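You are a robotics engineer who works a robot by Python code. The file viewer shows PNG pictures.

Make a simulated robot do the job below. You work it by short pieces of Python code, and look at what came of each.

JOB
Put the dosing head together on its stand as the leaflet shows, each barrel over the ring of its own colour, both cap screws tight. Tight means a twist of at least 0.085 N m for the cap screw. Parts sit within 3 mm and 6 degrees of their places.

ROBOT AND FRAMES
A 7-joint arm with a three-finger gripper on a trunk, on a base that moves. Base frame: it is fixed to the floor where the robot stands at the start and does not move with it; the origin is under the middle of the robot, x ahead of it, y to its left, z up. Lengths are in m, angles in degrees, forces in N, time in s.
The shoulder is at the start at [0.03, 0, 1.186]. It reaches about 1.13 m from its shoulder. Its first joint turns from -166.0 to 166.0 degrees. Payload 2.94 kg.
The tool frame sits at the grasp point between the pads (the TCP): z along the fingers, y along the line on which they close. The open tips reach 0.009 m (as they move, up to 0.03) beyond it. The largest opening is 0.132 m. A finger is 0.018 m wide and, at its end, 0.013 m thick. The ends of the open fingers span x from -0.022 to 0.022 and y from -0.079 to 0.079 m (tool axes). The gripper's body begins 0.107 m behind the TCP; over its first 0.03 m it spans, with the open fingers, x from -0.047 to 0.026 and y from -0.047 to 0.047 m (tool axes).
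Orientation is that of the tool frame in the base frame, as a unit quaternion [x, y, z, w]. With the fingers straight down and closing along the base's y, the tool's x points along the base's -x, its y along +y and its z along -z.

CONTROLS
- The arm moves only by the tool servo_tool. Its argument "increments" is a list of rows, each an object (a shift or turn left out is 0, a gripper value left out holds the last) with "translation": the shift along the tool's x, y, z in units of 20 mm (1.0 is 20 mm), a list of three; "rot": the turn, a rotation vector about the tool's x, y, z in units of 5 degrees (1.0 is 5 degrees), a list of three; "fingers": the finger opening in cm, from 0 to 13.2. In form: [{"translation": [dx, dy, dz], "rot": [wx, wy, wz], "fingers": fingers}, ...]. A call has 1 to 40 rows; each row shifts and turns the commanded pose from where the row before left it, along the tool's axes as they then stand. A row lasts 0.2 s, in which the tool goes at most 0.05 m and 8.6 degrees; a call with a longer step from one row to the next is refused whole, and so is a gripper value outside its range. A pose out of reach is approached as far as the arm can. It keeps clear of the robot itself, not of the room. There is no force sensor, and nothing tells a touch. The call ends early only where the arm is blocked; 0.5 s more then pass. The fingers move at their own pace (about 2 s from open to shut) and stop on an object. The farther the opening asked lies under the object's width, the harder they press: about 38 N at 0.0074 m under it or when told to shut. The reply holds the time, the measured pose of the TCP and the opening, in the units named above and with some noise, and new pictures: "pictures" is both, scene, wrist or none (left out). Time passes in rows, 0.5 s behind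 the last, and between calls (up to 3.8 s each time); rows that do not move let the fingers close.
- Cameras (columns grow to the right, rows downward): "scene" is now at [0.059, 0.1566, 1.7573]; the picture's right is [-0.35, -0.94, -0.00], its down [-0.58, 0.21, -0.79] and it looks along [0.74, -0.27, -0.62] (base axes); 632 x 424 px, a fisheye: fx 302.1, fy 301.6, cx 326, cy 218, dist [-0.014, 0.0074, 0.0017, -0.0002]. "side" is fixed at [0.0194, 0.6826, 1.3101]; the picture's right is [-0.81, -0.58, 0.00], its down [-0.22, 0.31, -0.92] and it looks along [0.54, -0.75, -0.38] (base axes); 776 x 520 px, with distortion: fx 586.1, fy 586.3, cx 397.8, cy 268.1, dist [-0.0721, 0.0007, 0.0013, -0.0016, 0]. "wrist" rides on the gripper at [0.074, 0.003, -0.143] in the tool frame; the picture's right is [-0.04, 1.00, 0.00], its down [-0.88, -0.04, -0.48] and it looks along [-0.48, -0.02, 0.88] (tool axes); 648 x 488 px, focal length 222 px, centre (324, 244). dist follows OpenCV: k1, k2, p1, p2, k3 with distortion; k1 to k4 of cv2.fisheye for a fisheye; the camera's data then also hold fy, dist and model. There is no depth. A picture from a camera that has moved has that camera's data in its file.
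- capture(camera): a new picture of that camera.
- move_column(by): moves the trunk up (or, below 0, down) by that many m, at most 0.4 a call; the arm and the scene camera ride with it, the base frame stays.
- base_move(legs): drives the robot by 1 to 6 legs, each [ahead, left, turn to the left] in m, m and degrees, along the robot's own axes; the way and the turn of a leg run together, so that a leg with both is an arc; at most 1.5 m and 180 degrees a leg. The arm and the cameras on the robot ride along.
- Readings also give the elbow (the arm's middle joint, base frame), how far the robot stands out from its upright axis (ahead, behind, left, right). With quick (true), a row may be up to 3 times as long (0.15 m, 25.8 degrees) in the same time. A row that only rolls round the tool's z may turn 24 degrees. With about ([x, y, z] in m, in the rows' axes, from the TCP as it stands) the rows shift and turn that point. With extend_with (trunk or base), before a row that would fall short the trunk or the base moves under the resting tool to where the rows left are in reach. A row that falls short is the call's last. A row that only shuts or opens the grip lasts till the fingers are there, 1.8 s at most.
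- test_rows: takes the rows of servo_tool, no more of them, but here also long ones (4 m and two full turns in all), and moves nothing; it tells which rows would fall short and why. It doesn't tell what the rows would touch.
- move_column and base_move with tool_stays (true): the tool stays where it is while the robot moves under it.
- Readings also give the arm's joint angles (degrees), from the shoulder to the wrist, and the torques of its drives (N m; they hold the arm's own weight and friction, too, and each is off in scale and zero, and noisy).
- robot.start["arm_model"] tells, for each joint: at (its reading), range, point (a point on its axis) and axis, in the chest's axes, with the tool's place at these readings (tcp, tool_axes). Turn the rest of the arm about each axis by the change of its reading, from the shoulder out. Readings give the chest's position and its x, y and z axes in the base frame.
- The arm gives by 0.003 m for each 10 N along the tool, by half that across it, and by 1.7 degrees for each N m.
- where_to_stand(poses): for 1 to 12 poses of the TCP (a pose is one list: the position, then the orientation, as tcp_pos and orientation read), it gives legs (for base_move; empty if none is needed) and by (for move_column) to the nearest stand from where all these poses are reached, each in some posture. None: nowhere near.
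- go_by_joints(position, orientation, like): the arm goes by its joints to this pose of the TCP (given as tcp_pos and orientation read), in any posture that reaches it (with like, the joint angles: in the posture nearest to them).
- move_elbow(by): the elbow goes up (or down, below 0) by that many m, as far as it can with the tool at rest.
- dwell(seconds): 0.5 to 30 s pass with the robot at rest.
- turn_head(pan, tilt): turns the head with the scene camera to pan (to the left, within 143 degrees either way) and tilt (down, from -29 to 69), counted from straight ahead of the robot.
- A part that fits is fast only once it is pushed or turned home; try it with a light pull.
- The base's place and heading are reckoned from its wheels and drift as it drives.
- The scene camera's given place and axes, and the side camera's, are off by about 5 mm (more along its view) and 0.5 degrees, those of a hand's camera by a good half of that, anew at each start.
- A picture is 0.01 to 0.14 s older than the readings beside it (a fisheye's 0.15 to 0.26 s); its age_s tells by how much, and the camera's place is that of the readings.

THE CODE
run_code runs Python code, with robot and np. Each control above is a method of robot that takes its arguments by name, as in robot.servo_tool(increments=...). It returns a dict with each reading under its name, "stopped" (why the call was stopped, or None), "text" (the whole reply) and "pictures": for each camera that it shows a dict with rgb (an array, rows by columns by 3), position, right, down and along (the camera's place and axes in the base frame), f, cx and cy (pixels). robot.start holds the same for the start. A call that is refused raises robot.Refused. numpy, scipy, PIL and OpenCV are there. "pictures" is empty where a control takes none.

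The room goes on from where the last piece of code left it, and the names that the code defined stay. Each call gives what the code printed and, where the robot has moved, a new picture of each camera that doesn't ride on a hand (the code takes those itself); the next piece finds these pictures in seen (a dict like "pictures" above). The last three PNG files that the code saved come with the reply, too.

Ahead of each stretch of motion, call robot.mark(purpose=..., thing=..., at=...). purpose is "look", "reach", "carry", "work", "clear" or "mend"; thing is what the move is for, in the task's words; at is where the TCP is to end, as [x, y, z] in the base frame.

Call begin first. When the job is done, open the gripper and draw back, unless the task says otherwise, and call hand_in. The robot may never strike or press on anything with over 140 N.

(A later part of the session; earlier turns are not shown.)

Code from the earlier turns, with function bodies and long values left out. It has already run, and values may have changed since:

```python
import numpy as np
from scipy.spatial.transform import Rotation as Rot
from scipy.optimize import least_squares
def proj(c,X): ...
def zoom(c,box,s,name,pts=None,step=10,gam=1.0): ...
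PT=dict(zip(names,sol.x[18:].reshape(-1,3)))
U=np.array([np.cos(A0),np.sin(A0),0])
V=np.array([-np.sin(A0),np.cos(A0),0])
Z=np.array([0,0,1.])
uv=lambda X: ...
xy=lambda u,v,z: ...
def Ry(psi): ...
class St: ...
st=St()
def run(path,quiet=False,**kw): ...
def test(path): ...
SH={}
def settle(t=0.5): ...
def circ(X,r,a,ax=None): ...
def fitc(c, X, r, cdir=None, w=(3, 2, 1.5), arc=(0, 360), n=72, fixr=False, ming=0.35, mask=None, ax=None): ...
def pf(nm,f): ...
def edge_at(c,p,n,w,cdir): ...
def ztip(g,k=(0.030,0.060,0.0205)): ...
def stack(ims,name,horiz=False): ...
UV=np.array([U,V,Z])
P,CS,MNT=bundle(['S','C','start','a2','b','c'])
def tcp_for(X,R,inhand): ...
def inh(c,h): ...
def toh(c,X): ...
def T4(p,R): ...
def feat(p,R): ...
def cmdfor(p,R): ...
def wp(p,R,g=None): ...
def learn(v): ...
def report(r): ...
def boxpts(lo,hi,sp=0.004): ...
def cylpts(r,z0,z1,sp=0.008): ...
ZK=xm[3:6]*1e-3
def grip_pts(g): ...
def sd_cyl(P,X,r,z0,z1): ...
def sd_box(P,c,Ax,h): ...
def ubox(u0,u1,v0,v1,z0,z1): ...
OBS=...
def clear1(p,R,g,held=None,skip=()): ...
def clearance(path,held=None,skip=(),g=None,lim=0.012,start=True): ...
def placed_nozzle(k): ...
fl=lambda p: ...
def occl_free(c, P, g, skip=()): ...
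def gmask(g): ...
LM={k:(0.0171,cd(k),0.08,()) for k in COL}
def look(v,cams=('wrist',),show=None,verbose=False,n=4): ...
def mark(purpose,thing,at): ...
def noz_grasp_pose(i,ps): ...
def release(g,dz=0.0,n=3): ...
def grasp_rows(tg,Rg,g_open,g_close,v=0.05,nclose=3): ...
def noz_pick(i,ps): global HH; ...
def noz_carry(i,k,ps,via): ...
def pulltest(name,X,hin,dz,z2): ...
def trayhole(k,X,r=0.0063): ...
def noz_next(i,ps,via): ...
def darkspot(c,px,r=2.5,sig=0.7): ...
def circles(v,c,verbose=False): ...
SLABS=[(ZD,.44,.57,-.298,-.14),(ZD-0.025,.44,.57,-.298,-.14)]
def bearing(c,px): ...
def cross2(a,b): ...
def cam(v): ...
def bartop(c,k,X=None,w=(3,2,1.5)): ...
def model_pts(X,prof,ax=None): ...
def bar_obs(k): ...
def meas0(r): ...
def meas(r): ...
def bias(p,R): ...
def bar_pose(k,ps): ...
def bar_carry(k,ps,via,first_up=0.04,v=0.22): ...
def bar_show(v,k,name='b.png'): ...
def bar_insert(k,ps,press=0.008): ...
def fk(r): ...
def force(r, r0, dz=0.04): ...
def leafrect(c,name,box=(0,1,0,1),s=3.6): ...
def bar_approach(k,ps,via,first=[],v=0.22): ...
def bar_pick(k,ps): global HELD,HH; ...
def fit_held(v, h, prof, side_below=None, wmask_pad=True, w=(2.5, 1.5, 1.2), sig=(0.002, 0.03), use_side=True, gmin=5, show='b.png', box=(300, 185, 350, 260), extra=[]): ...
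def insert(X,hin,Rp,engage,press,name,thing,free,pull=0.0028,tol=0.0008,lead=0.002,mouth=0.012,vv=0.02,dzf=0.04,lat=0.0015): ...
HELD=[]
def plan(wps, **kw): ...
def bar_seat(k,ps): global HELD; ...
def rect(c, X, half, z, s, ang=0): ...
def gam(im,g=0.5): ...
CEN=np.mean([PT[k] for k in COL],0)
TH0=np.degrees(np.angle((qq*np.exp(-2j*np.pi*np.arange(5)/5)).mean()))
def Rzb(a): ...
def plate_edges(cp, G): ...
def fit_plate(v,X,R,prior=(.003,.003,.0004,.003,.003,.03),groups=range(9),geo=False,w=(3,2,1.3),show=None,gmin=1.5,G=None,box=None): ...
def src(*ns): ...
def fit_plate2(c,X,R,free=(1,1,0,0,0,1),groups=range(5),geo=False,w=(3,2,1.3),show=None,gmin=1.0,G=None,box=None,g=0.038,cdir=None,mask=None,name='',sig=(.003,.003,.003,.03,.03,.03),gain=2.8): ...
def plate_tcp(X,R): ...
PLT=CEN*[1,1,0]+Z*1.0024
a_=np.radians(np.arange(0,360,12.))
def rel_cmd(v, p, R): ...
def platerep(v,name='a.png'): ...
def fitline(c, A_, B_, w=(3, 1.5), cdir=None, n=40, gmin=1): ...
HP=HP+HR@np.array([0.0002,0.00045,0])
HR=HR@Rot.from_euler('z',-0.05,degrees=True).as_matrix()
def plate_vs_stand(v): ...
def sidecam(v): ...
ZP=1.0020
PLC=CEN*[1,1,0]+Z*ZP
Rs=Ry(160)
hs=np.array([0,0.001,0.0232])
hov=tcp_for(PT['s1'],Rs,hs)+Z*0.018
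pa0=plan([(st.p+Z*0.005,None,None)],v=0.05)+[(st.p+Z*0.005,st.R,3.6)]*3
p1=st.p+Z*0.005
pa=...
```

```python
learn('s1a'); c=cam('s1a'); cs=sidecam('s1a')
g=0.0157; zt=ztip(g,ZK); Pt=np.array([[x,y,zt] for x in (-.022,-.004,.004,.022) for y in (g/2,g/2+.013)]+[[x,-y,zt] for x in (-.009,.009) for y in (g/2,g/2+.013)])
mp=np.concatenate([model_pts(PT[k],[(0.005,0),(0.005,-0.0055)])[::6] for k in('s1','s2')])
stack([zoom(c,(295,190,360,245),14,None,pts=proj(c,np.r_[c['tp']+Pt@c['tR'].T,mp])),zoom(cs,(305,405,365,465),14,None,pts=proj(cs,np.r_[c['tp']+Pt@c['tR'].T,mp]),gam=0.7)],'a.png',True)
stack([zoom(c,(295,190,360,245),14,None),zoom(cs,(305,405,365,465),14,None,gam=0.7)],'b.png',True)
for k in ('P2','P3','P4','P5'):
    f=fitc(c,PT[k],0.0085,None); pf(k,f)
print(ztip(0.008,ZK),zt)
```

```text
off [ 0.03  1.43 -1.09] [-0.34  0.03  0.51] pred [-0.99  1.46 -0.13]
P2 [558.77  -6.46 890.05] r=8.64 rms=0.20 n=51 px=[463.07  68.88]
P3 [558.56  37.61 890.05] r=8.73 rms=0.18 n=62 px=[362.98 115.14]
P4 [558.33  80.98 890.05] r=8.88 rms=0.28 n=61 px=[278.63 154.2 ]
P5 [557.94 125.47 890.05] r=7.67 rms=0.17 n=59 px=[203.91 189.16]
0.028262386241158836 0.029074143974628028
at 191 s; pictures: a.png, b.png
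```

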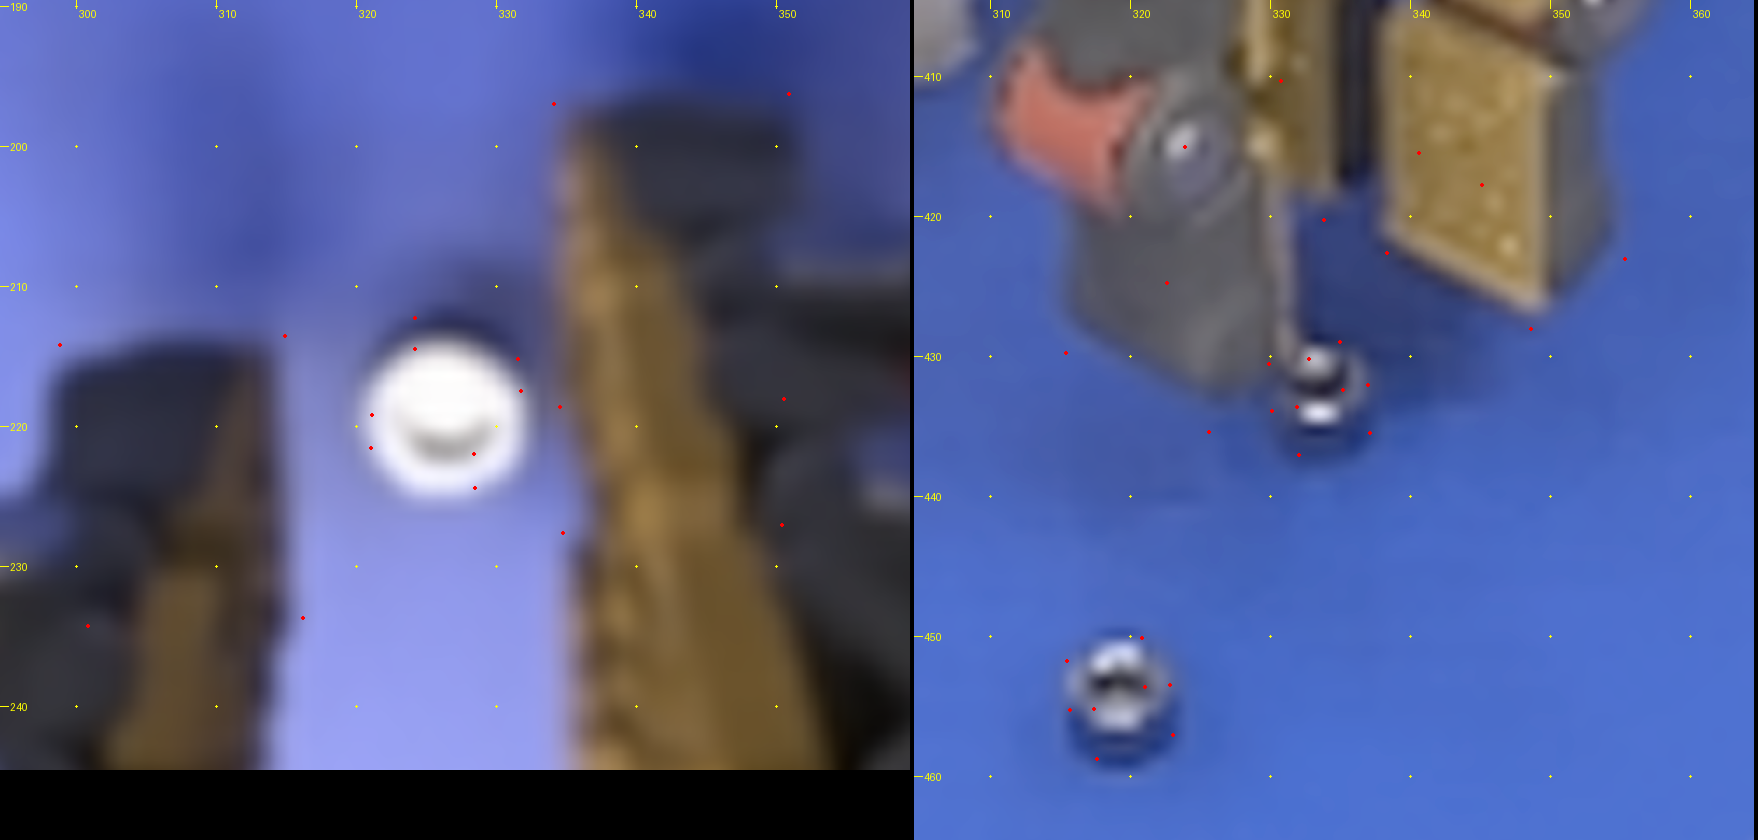

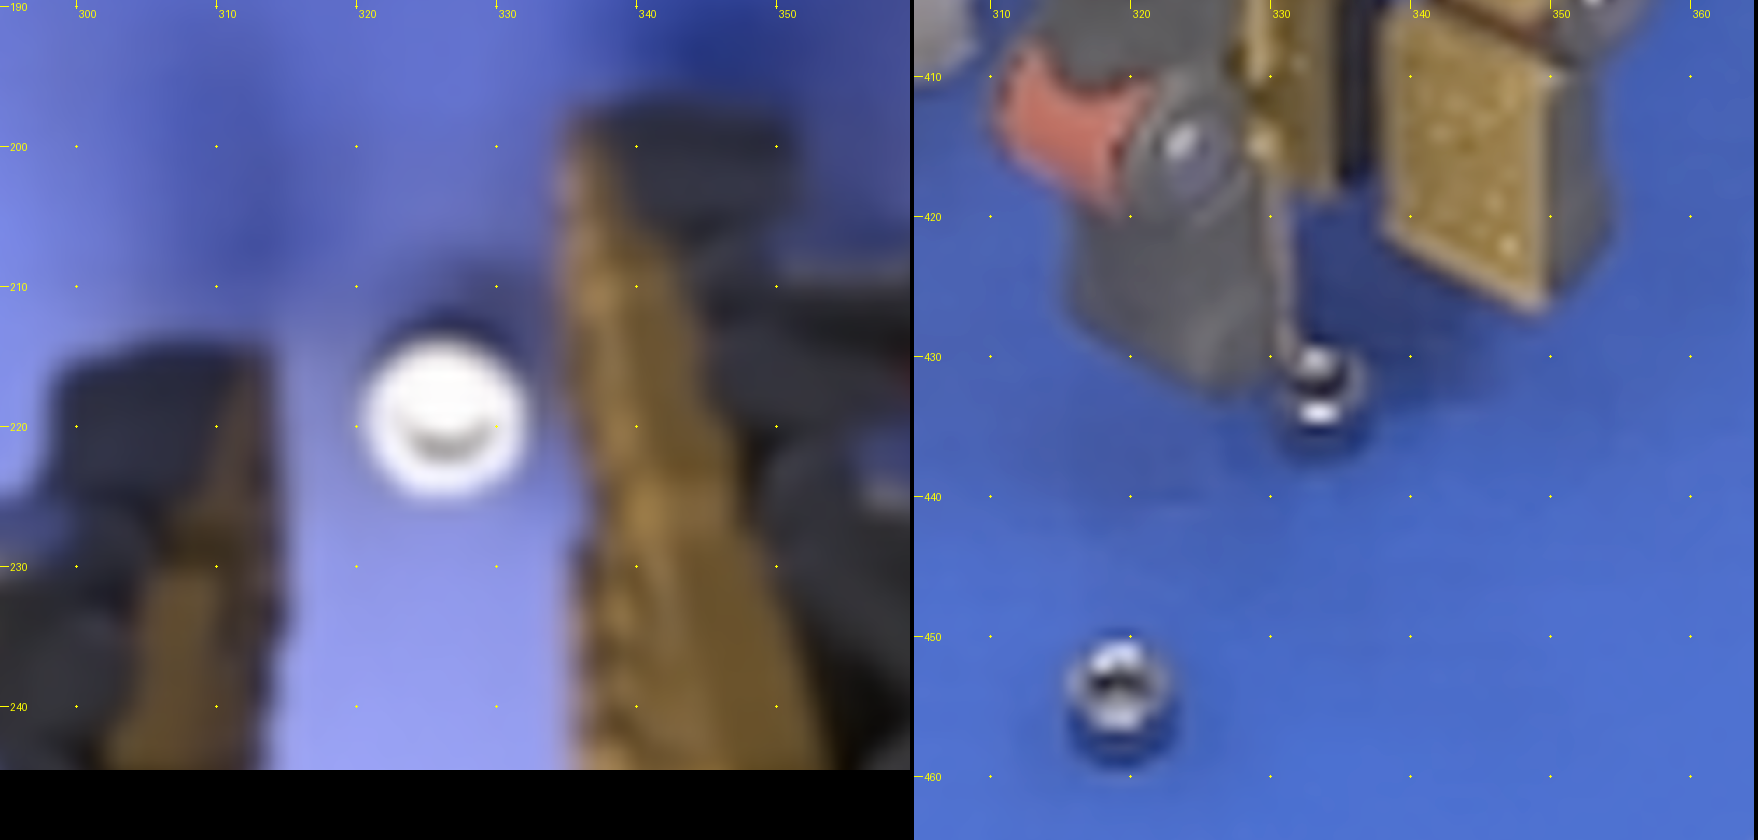

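```python
hs=np.array([0,0.0010,0.0235]); tg=tcp_for(PT['s1'],Rs,hs)
q,Q=rel_cmd('s1a',tg,Rs); q1,Q1,_=wp(tg,Rs); print(uv(q-q1)*1000)
q=(q+q1)/2
pa=plan([(q+Z*0.006,Q1,1.6),(q,Q1,1.6)],v=0.04); pa+=[(q,Q1,0.15)]*3
mark('reach','cap screw',tg); run(pa)
LMs1=LM.pop('s1'); c=look('s1b',('wrist','side'),n=8); cs=sidecam('s1b')
f=fitc(c,PT['s1'],0.005,(-1,-1,0),w=(2,1.5)); pf('head',f); print(toh(c,f['X'])*1000,'force',force(st.last,SH['s1a']['r']))
stack([zoom(c,(295,195,360,255),14,None,pts=f['e']),zoom(cs,(305,405,365,465),14,None,gam=0.7)],'a.png',True)
```

```text
[-0.0473  0.0153  0.0943]
t=193.9 uvz [492.7  82.7 850.9] err [-1.2  0.8  0.3] rot [ 0.03 -0.26  0.02] gap 0.0048 q [-60.9, 17.8, 42.0, 94.9, -0.2, 24.9, -116.2] tq [-0.09, -25.49, -20.25, -7.05, -0.18, -0.19, 0.08] 
loc s1b [492.75  82.54 850.71] corr [ 0.05 -0.14 -0.19] [-0.06 -0.05 -0.01] sd [0.14 0.11 0.17] tilt [ 0.31 -0.02] res 1.09
  seen ['s2', 'sp', 'Th1', 'Th2']
head [492.66  81.23 827.01] r=4.74 rms=0.17 n=43 px=[326.7  225.82]
[ 0.2393  1.2942 23.7023] force [ 0.1 -0.   0.1]
at 194 s; pictures: scene, side, a.png
```

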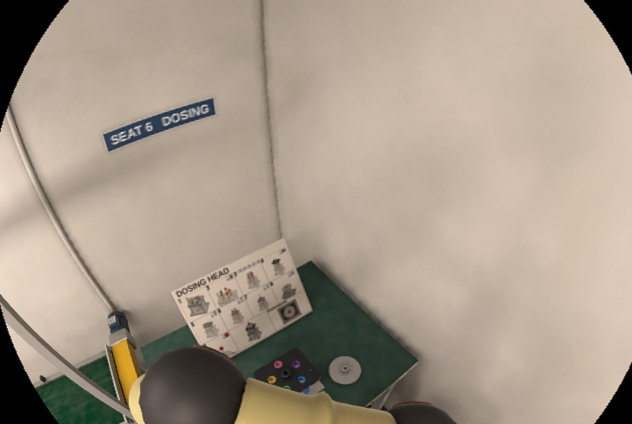

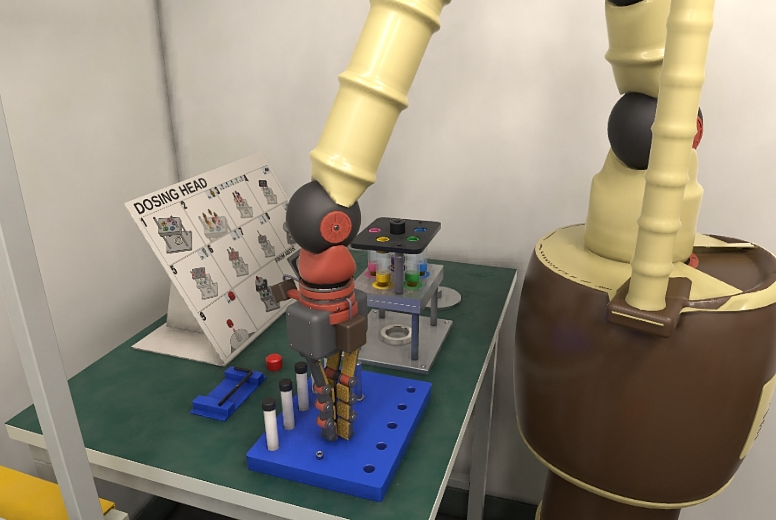

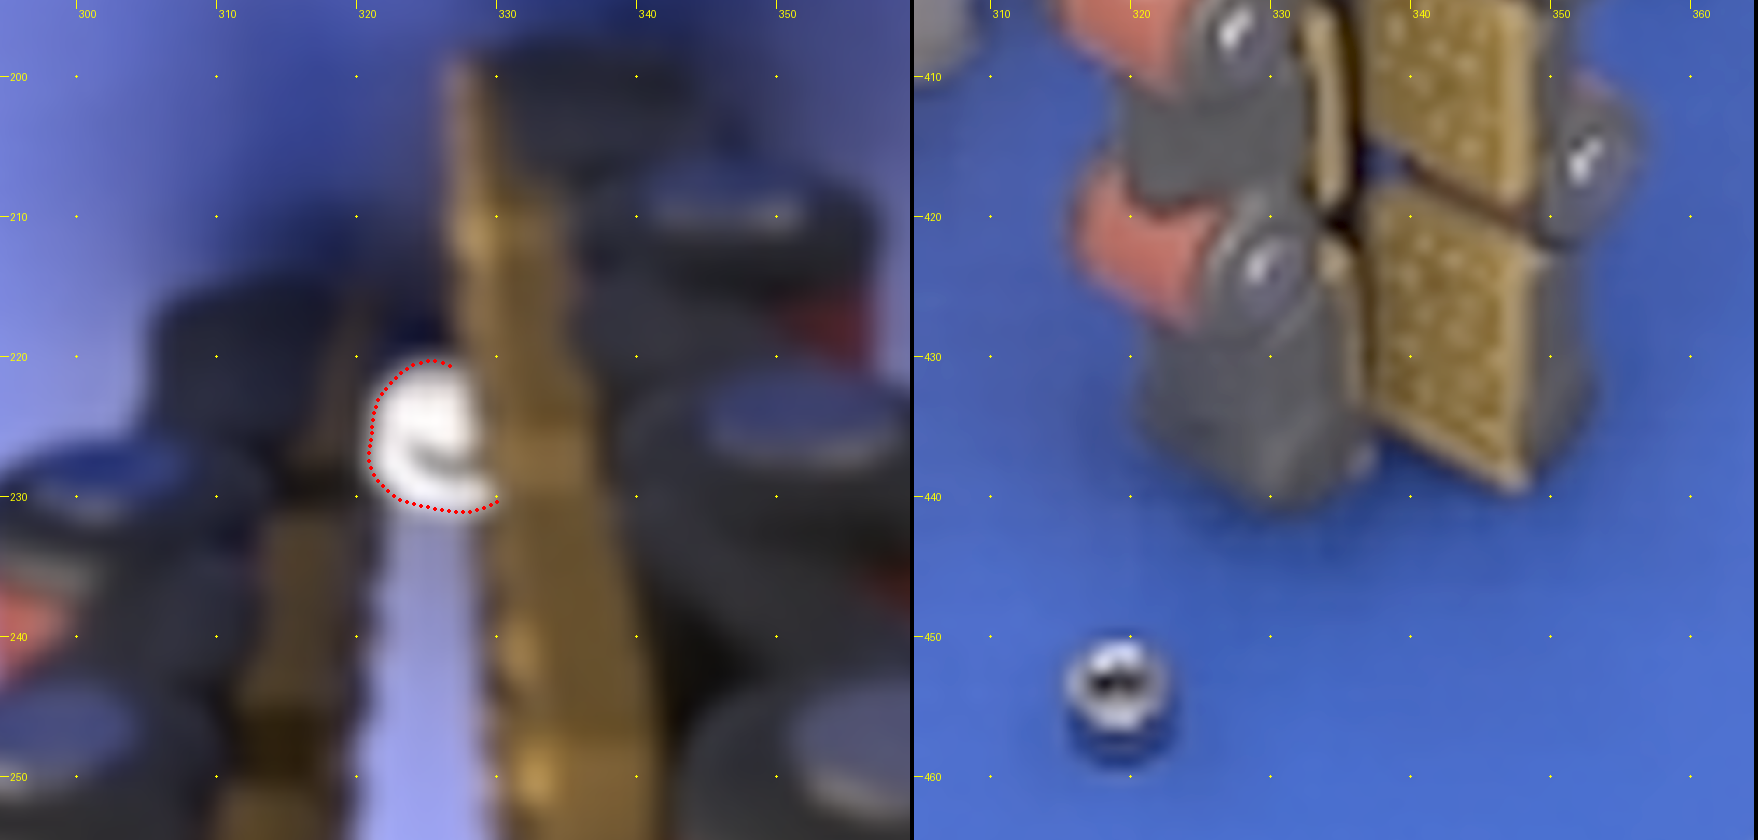

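```python
OBS.pop('s1',None); HS=np.array([0.0002,0.0013,0.0237])
def held_pts(h,prof): return np.concatenate([np.c_[r*np.cos(a_),r*np.sin(a_),0*a_+z]+h for r,z in prof])
hp_=held_pts(HS,[(0.005,0),(0.003,0.012),(0.003,0.026)])
HL=PT['postL']*[1,1,0]+Z*ZP; HRt=PT['postR']*[1,1,0]+Z*ZP
R1=Ry(175); hov=tcp_for(HL+Z*0.034,R1,HS)
pa=plan([(st.p+Z*0.045,None,None),wp(xy(0.485,0.04,1.0),Ry(165)),wp(xy(0.483,-0.07,1.085),Ry(172)),wp(hov+Z*0.02,R1),wp(hov,R1)],v=0.2,w=40,blend=0.018)
clearance(pa,held=hp_,g=0.005,lim=0.03,skip=('tray',)); test(pa)
mark('carry','cap screw',tcp_for(HL+Z*0.008,R1,HS)); run(pa); settle()
c=look('s1c',('wrist','side'),show='a.png',n=8,verbose=True); cs=sidecam('s1c')
mp=inh(c,HS)+np.outer([0,.0057,.0157,.0257],c['tR'][:,2])
stack([zoom(c,(295,185,360,245),14,None,pts=proj(c,np.r_[mp,circ(HL,0.004,a_)]),gam=0.7),zoom(cs,(375,200,425,255),15,None,gam=0.7,pts=proj(cs,mp))],'b.png',True)
```

```text
clearance {'table': (np.float64(7.4), 0), 'plate': (np.float64(8.0), 12), 'postL': (np.float64(15.5), 12), 's2': (np.float64(21.0), 0)} rows 13
every row is in reach
t=196.9 uvz [ 482.3 -155.  1060.5] err [0.2 1.5 0.8] rot [-0.13 -0.09  0.17] gap 0.0048 q [-34.2, -15.0, 33.4, 118.5, 0.0, 43.0, -158.0] tq [0.16, -13.25, -17.85, -10.03, -0.23, -0.28, 0.07] 
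t=197.4 uvz [ 482.3 -155.4 1060.8] err [0.1 1.1 1.1] rot [-0.02 -0.11  0.17] gap 0.0048 q [-34.2, -15.0, 33.4, 118.5, 0.0, 43.0, -158.1] tq [0.01, -12.74, -17.65, -10.39, -0.17, -0.15, 0.1] 
s2 [493.38 124.84 827.01] r=5.59 rms=0.15 n=72 px=[158.6  188.74]
sp [493.87  -6.87 880.73] r=4.55 rms=0.11 n=72 px=[220.62 186.48]
dtop [ 485.14 -408.83  804.33] r=52.70 rms=0.07 n=31 px=[476.76 149.59]
Th1 [429.   -50.86 820.5 ] r=5.69 rms=0.07 n=72 px=[270.35 211.01]
Th2 [428.92  -6.82 820.5 ] r=5.77 rms=0.09 n=72 px=[246.62 213.94]
Th3 [428.59  36.95 820.5 ] r=5.75 rms=0.07 n=72 px=[223.41 216.95]
Th5 [428.28 124.97 820.5 ] r=5.65 rms=0.06 n=72 px=[177.6  222.69]
Th4 [428.53  80.95 820.5 ] r=5.65 rms=0.06 n=72 px=[200.33 219.79]
loc s1c [ 481.76 -156.23 1060.76] corr [-0.54 -0.86 -0.04] [-0.02  0.01 -0.05] sd [0.41 0.48 0.42] tilt [ 0.1  -0.05] res 0.49
  seen ['s2', 'sp', 'dtop', 'Th2', 'Th3']
at 197 s; pictures: scene, side, a.png, b.png
```

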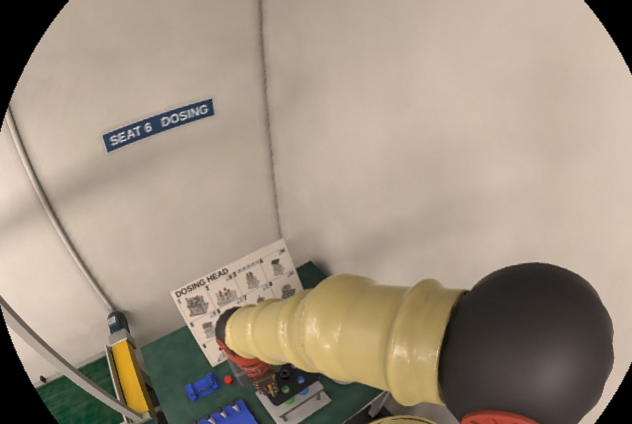

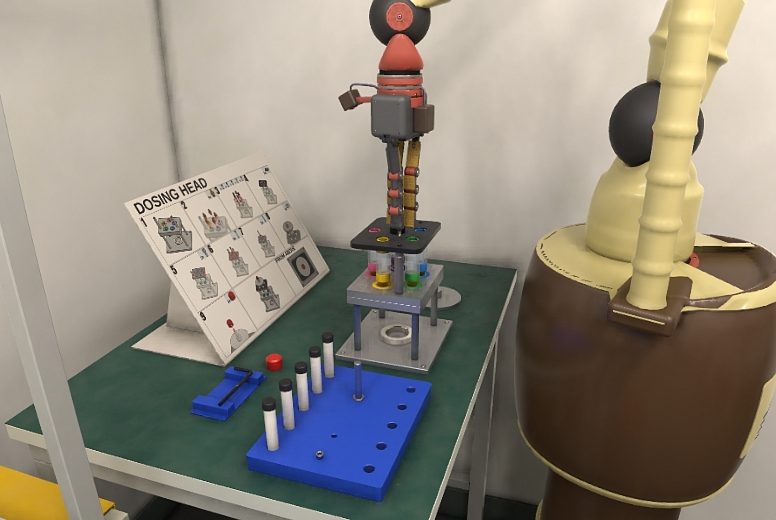

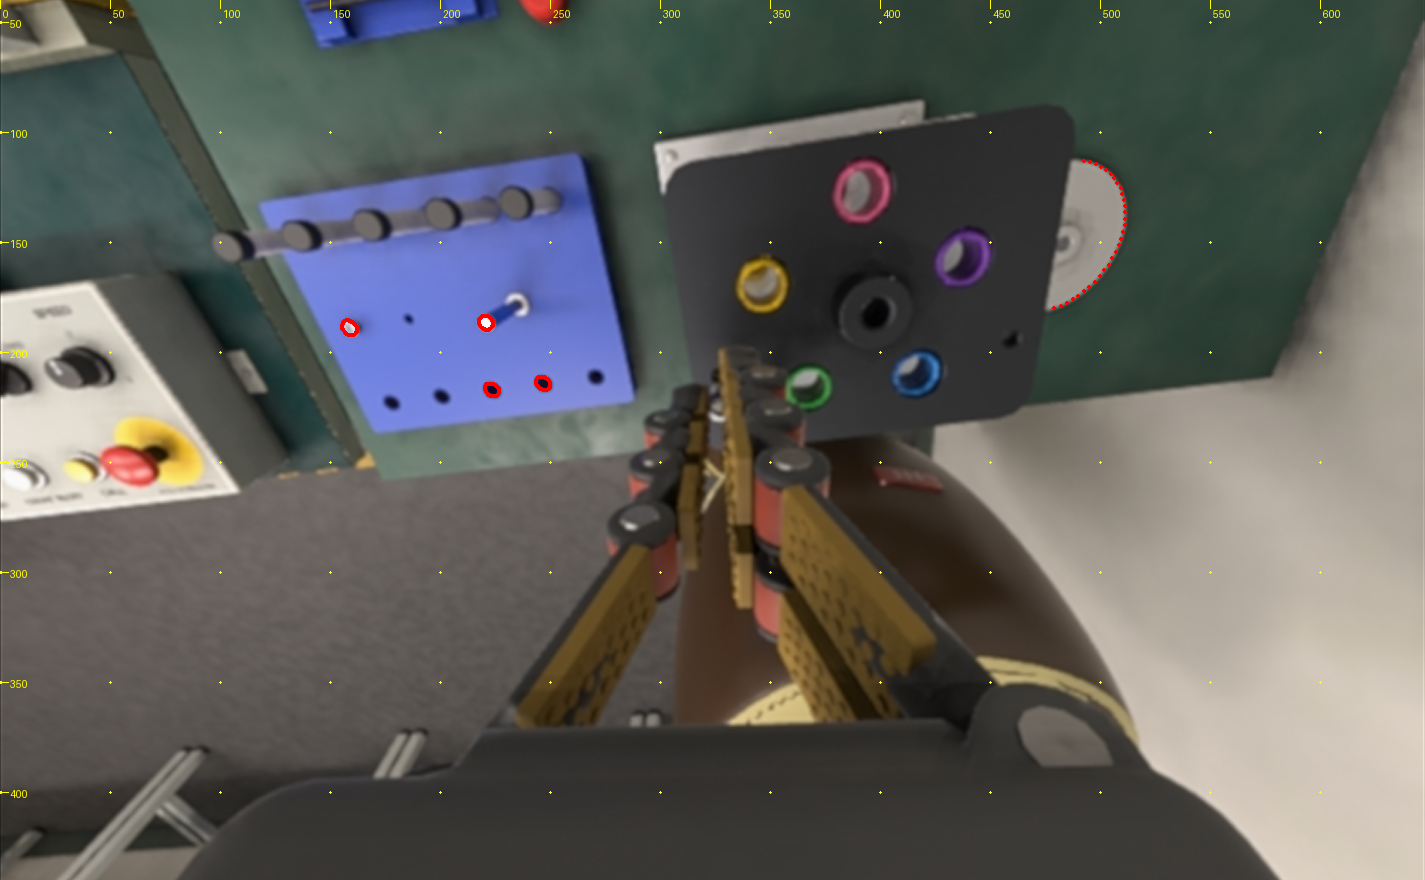

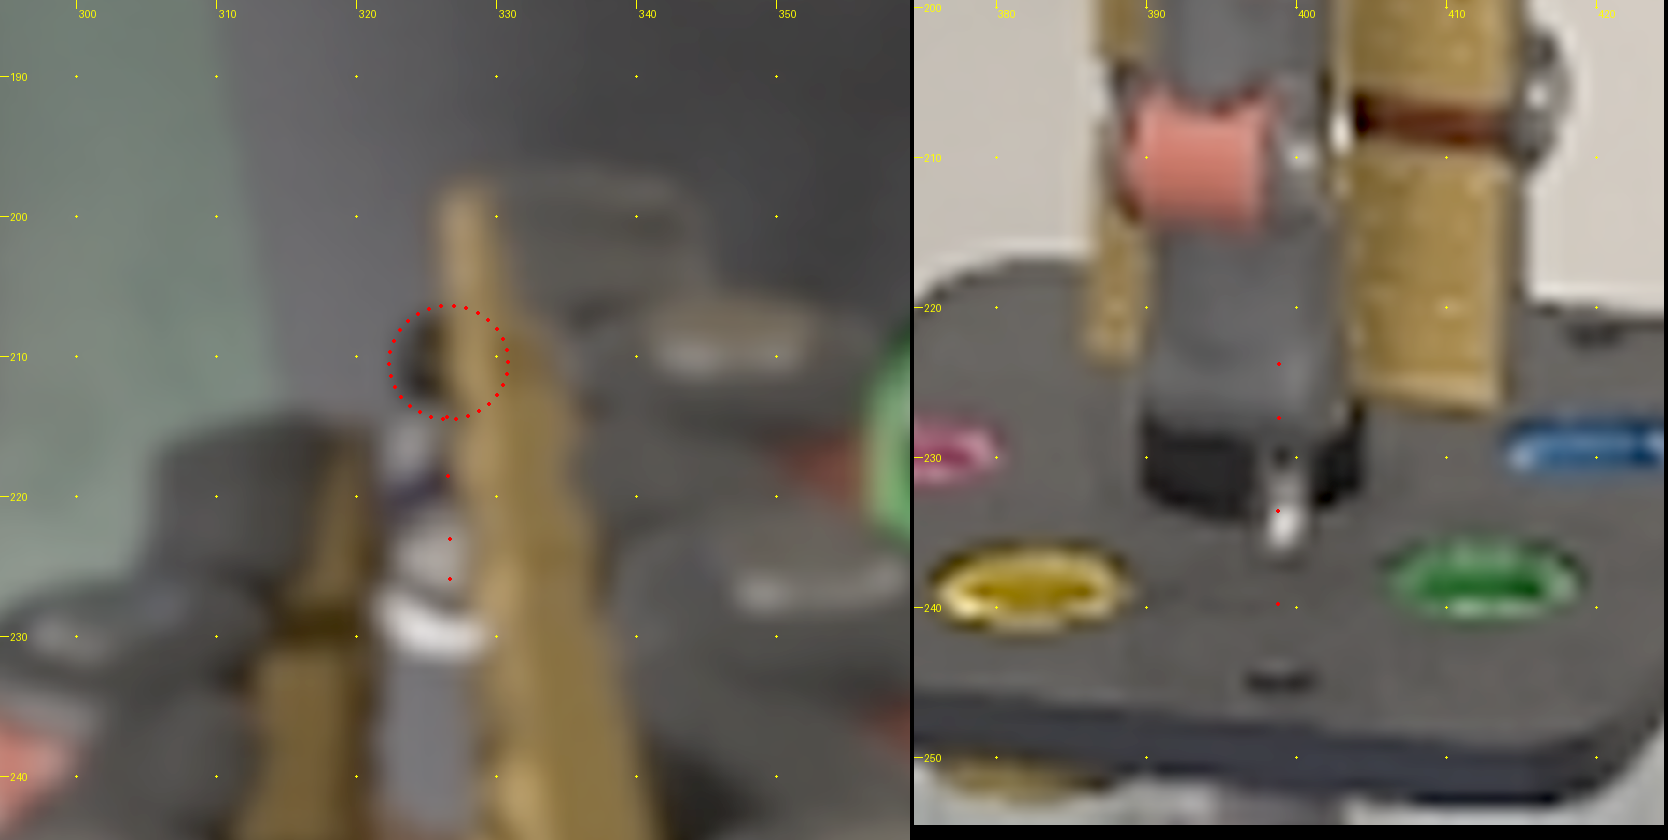

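```python
c=cam('s1c'); E=[]; NK={}
for k in ('hp','hy','hg','hb','hv'):
    X=PT[k]*[1,1,0]+Z*(ZP-0.0008); px=proj(c,circ(X,0.009,a_)); col=c['rgb'][np.int32(px[:,1]+.5),np.int32(px[:,0]+.5)].mean(0)-np.array([50,50,52.]); 
    f=fitc(c,X,0.0102,tuple(-col),w=(2.5,2,1.5),arc=(0,360) if k!='hg' else [(-180,50),(130,180)]); pf(k,f); print('   rel',np.round(uv(f['X']-X)*1000,2),np.round(col)); E+=list(f['e']); NK[k]=(f['X'],f['r'],tuple(-col))
f=fitc(c,HRt,0.004,(1,1,1),w=(2,1.5)); pf('holeR',f); E+=list(f['e']); print(uv(f['X']-HRt)*1000)
f=fitc(c,PLC+Z*0.02,0.013,(-1,-1,-1),w=(2,1.5)); pf('hub',f); E+=list(f['e']); print(uv(f['X']-PLC)*1000)
f=fitc(c,HL,0.004,(1,1,1),w=(2,1.5),arc=[(20,150)],fixr=True); pf('holeL',f); E+=list(f['e']); print(uv(f['X']-HL)*1000)
for nm,A_,B_ in [('+u',PLC+U*.058+V*.05,PLC+U*.058-V*.0),('-u',PLC-U*.058-V*.058,PLC-U*.058+V*.02),('+v',PLC+V*.072+U*.045,PLC+V*.072-U*.0),('-v',PLC-V*.072+U*.045,PLC-V*.072-U*.045)]:
    A2,B2,an,rms,e=fitline(c,A_,B_); E+=list(e); print(nm,'%.2f'%an,'rms %.2f'%rms,np.round(uv((A2+B2)/2-PLC)*1000,2))
zoom(c,(290,75,500,245),6.5,'a.png',pts=E,gam=0.7)
c3=dict(c); c3['rgb']=np.clip((c['rgb'].astype(float)-30)*2.2,0,255).astype(np.uint8); zoom(c3,(314,202,338,236),30,'b.png',step=5)
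```

```text
hp [ 544.58 -217.04 1001.2 ] r=9.87 rms=0.16 n=71 px=[391.22 127.05]
   rel [-0.04  0.92  0.  ] [98. 20. 41.]
hy [ 516.46 -178.83 1001.2 ] r=9.86 rms=0.17 n=70 px=[345.98 169.83]
   rel [-0.44  1.15  0.  ] [ 85.  58. -19.]
hg [ 471.34 -195.71 1001.2 ] r=9.37 rms=0.10 n=54 px=[367.38 216.23]
   rel [-0.85 -1.1   0.  ] [14. 55.  8.]
hb [ 472.09 -241.36 1001.2 ] r=9.61 rms=0.20 n=67 px=[416.08 209.77]
   rel [-0.23  0.29  0.  ] [ 1. 35. 74.]
hv [ 516.75 -255.73 1001.2 ] r=9.91 rms=0.22 n=67 px=[437.12 157.57]
   rel [-0.31  0.34  0.  ] [44.  8. 70.]
holeR [ 482.13 -278.62 1002.  ] r=2.48 rms=0.21 n=60 px=[459.04 194.68]
[-0.3771 -0.5846  0.    ]
hub [ 505.63 -217.04 1022.  ] r=12.93 rms=0.18 n=50 px=[397.34 182.35]
[ 1.014   1.0147 20.    ]
holeL [ 482.17 -158.31 1002.  ] r=4.00 rms=0.17 n=26 px=[327.15 210.47]
[-0.0678 -0.5304  0.    ]
+u -89.37 rms 0.13 [57.72 25.    0.  ]
-u 91.30 rms 0.18 [-58.32 -19.     0.  ]
+v -179.58 rms 0.21 [22.5  72.36  0.  ]
-v -178.67 rms 0.19 [  0.   -71.97   0.  ]
at 197 s; pictures: a.png, b.png
```

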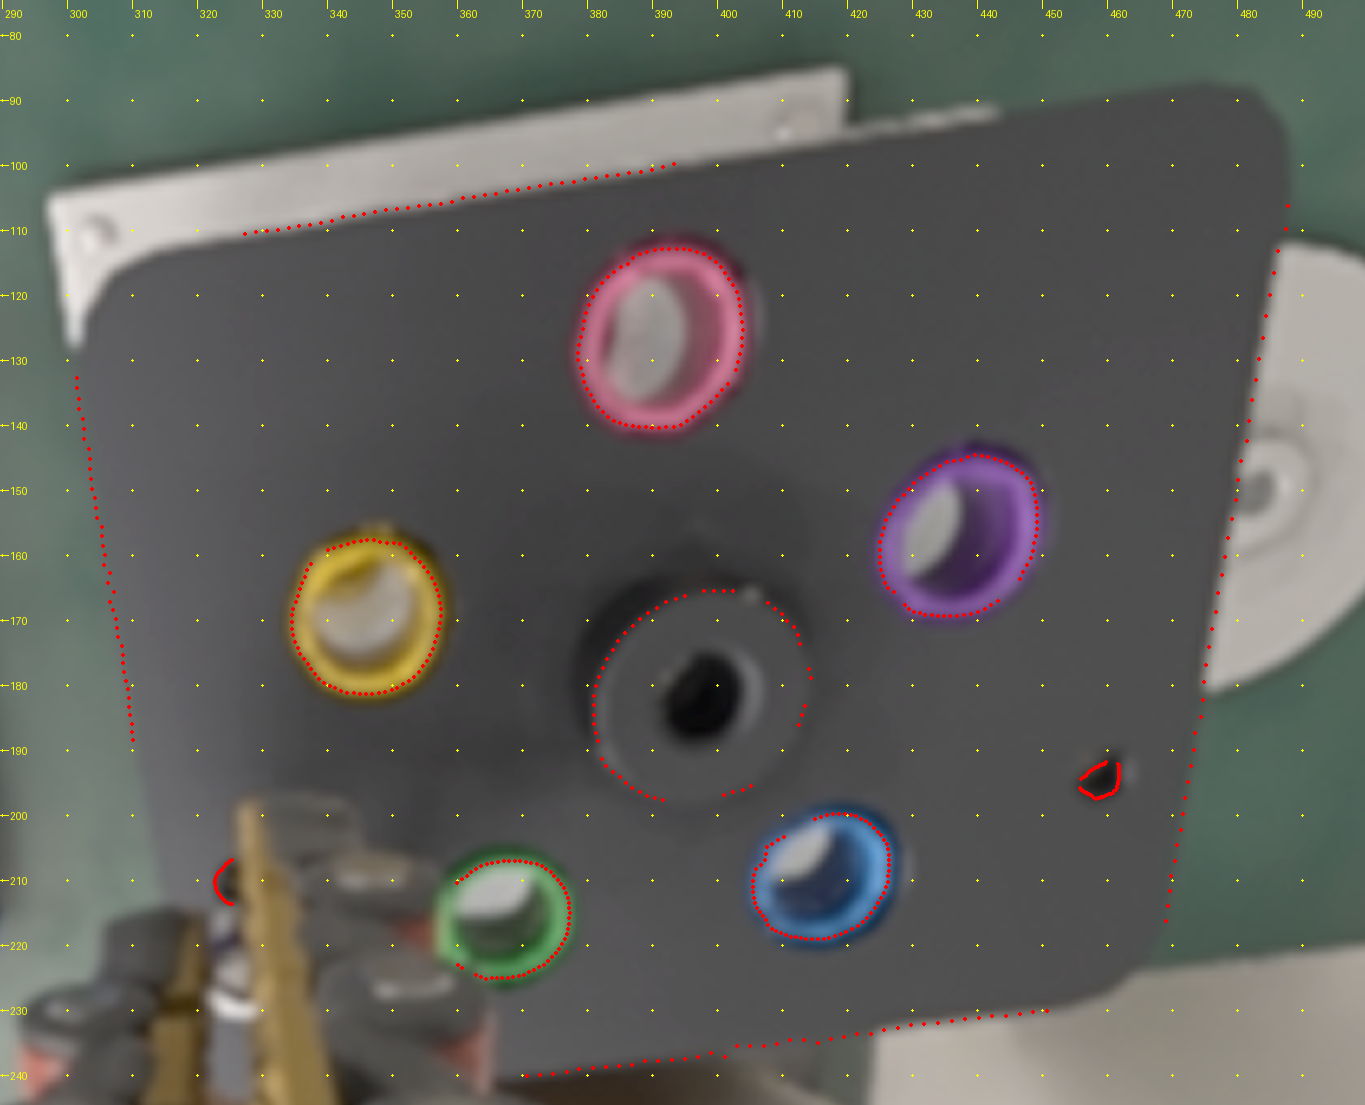

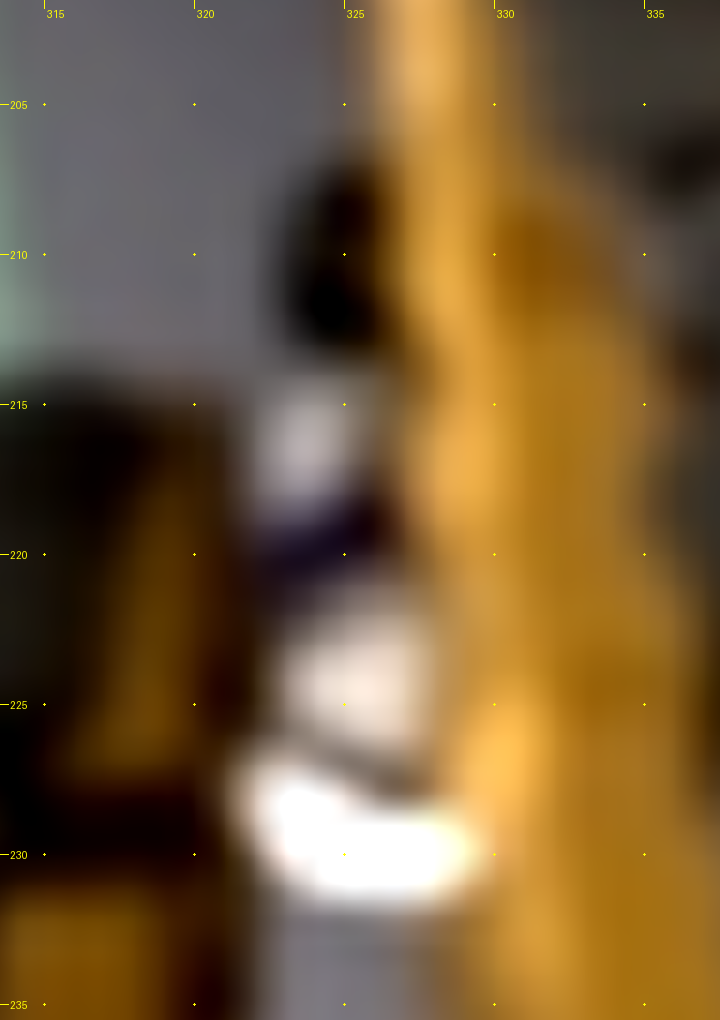

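```python
def plate_fit3(cams,X,R,w=(3,1.5,1.2),show=None,pz=0.002,a=0.058,b=0.072,t=0.008,rc=0.011):
    x=np.zeros(6+len(cams))
    def pose(x): return X+x[:3]@UV,Rot.from_rotvec(x[3:6]@UV).as_matrix()@R
    for ww in w:
        X1,R1=pose(x); D=[]
        for ci,(c,gm) in enumerate(cams):
            cp=(c['position']-X1)@R1; P=[];T=[]
            for n,hl,hw in [((1,0),a,b),((-1,0),a,b),((0,1),b,a),((0,-1),b,a)]:
                n=np.array([*n,0.]); tt=np.cross(Z,n); z=-t if cp@n>hl else 0; s=np.linspace(-hw+rc,hw-rc,40)
                P.append(n*hl+np.outer(s,tt)+[0,0,z]); T.append(np.tile(tt,(len(s),1)))
            P,T=np.concatenate(P),np.concatenate(T); Pw=X1+P@R1.T; p=proj(c,Pw); tt=proj(c,Pw+T@R1.T*1e-4)-p; n=np.c_[tt[:,1],-tt[:,0]]; n/=np.linalg.norm(n,axis=1)[:,None]
            n*=np.sign(np.sum(n*(p-proj(c,X1)),1))[:,None]
            ok=(p[:,0]>4)&(p[:,0]<c['rgb'].shape[1]-5)&(p[:,1]>4)&(p[:,1]<483); ok[ok]&=gm[np.int32(p[ok,1]+.5),np.int32(p[ok,0]+.5)]==0
            e,g,o2=edge_at(c,p[ok],n[ok],ww,None); o2&=g>3; D.append((c,P[ok][o2],n[ok][o2],e[o2],g[o2]))
        def res(x):
            X1,R1=pose(x); return [np.sum((proj(c,X1+P@R1.T)-e)*n,1)-x[6+i] for i,(c,P,n,e,g) in enumerate(D)]
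        def f(x):
            r=np.concatenate(res(x)); return np.r_[np.sign(r)*0.25*np.sqrt(np.log1p((r/0.25)**2)),0.5*x[:6]/np.array([.003,.003,pz,.03,.03,.03]),x[6:]*1.5]
        x=least_squares(f,x,x_scale=[1e-3]*6+[.3]*len(cams)).x
    X1,R1=pose(x); print('plate - nominal',np.round(uv(X1-PLC)*1000,2),'angle %.2f'%np.degrees(np.arctan2(R1[:,0]@V,R1[:,0]@U)),'tilt',np.round(np.degrees(uv(R1[:,2])[:2]),2),'bias px',np.round(x[6:],2),'rms',[round(float(np.median(np.abs(r))*1.48),2) for r in res(x)],[len(d[1]) for d in D])
    for k,s in (('postL',1),('postR',-1)): print('  ',k,'hole - post',np.round(uv(X1+R1@[-.0222,s*.0601,0]-PT[k])*1000,2))
    if show:
        ims=[]
        for c,P,n,e,g in D:
            lo=np.int32(e.min(0)-6); hi=np.int32(e.max(0)+6); ims.append(zoom(c,(*lo,*hi),min(10,850/(hi-lo).max()),None,pts=proj(c,X1+P@R1.T),gam=0.7))
        stack(ims,show,True)
    return X1,R1
def sidemask(*boxes):
    m=np.zeros((520,776),np.uint8)
    for x0,y0,x1,y1 in boxes: m[y0:y1,x0:x1]=1
    return m
cw=(cam('s1c'),gmask(0.0048)); csd=(sidecam('s1c'),sidemask((383,190,417,232)))
plate_fit3([cw],PLC,Rzb(0.5)); plate_fit3([(sidecam('s1a'),sidemask((388,200,407,225),(340,200,362,260)))],PLC,Rzb(0.5)); plate_fit3([(sidecam('pld3'),sidemask((378,190,420,232)))],PLC,Rzb(0.5)); plate_fit3([(cam('pld3'),gmask(0.0252))],PLC,Rzb(0.5))
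Xq,Rq=plate_fit3([cw,csd],PLC,Rzb(0.5),show='a.png')
stack([zoom(sidecam(v),(345,210,445,265),14,None,gam=0.7) for v in ('pld3','s1a')],'b.png')
```

```text
plate - nominal [ 0.   -0.06  0.63] angle 0.71 tilt [ 0.69 -0.69] bias px [-0.02] rms [0.2] [132]
   postL hole - post [-0.55 -0.51  9.25]
   postR hole - post [ 0.65 -0.44  7.79]
plate - nominal [ 0.02 -0.49  0.39] angle 0.41 tilt [ 0.84 -0.07] bias px [0.06] rms [0.09] [121]
   postL hole - post [-0.22 -0.82  8.42]
   postR hole - post [ 0.36 -0.76  8.27]
plate - nominal [ 0.01 -0.39  0.42] angle 0.58 tilt [ 0.11 -0.2 ] bias px [0.02] rms [0.07] [131]
   postL hole - post [-0.42 -0.79  8.31]
   postR hole - post [ 0.53 -0.73  7.88]
plate - nominal [ 0.32 -0.14  0.79] angle 0.41 tilt [-0.7 -0. ] bias px [-0.11] rms [0.14] [109]
   postL hole - post [ 0.07 -0.47  8.14]
   postR hole - post [ 0.65 -0.42  8.15]
plate - nominal [0.04 0.06 0.41] angle 0.66 tilt [ 0.96 -0.3 ] bias px [ 0.02 -0.01] rms [0.2, 0.11] [133, 134]
   postL hole - post [-0.45 -0.37  8.73]
   postR hole - post [ 0.64 -0.31  8.08]
at 197 s; pictures: a.png, b.png
```

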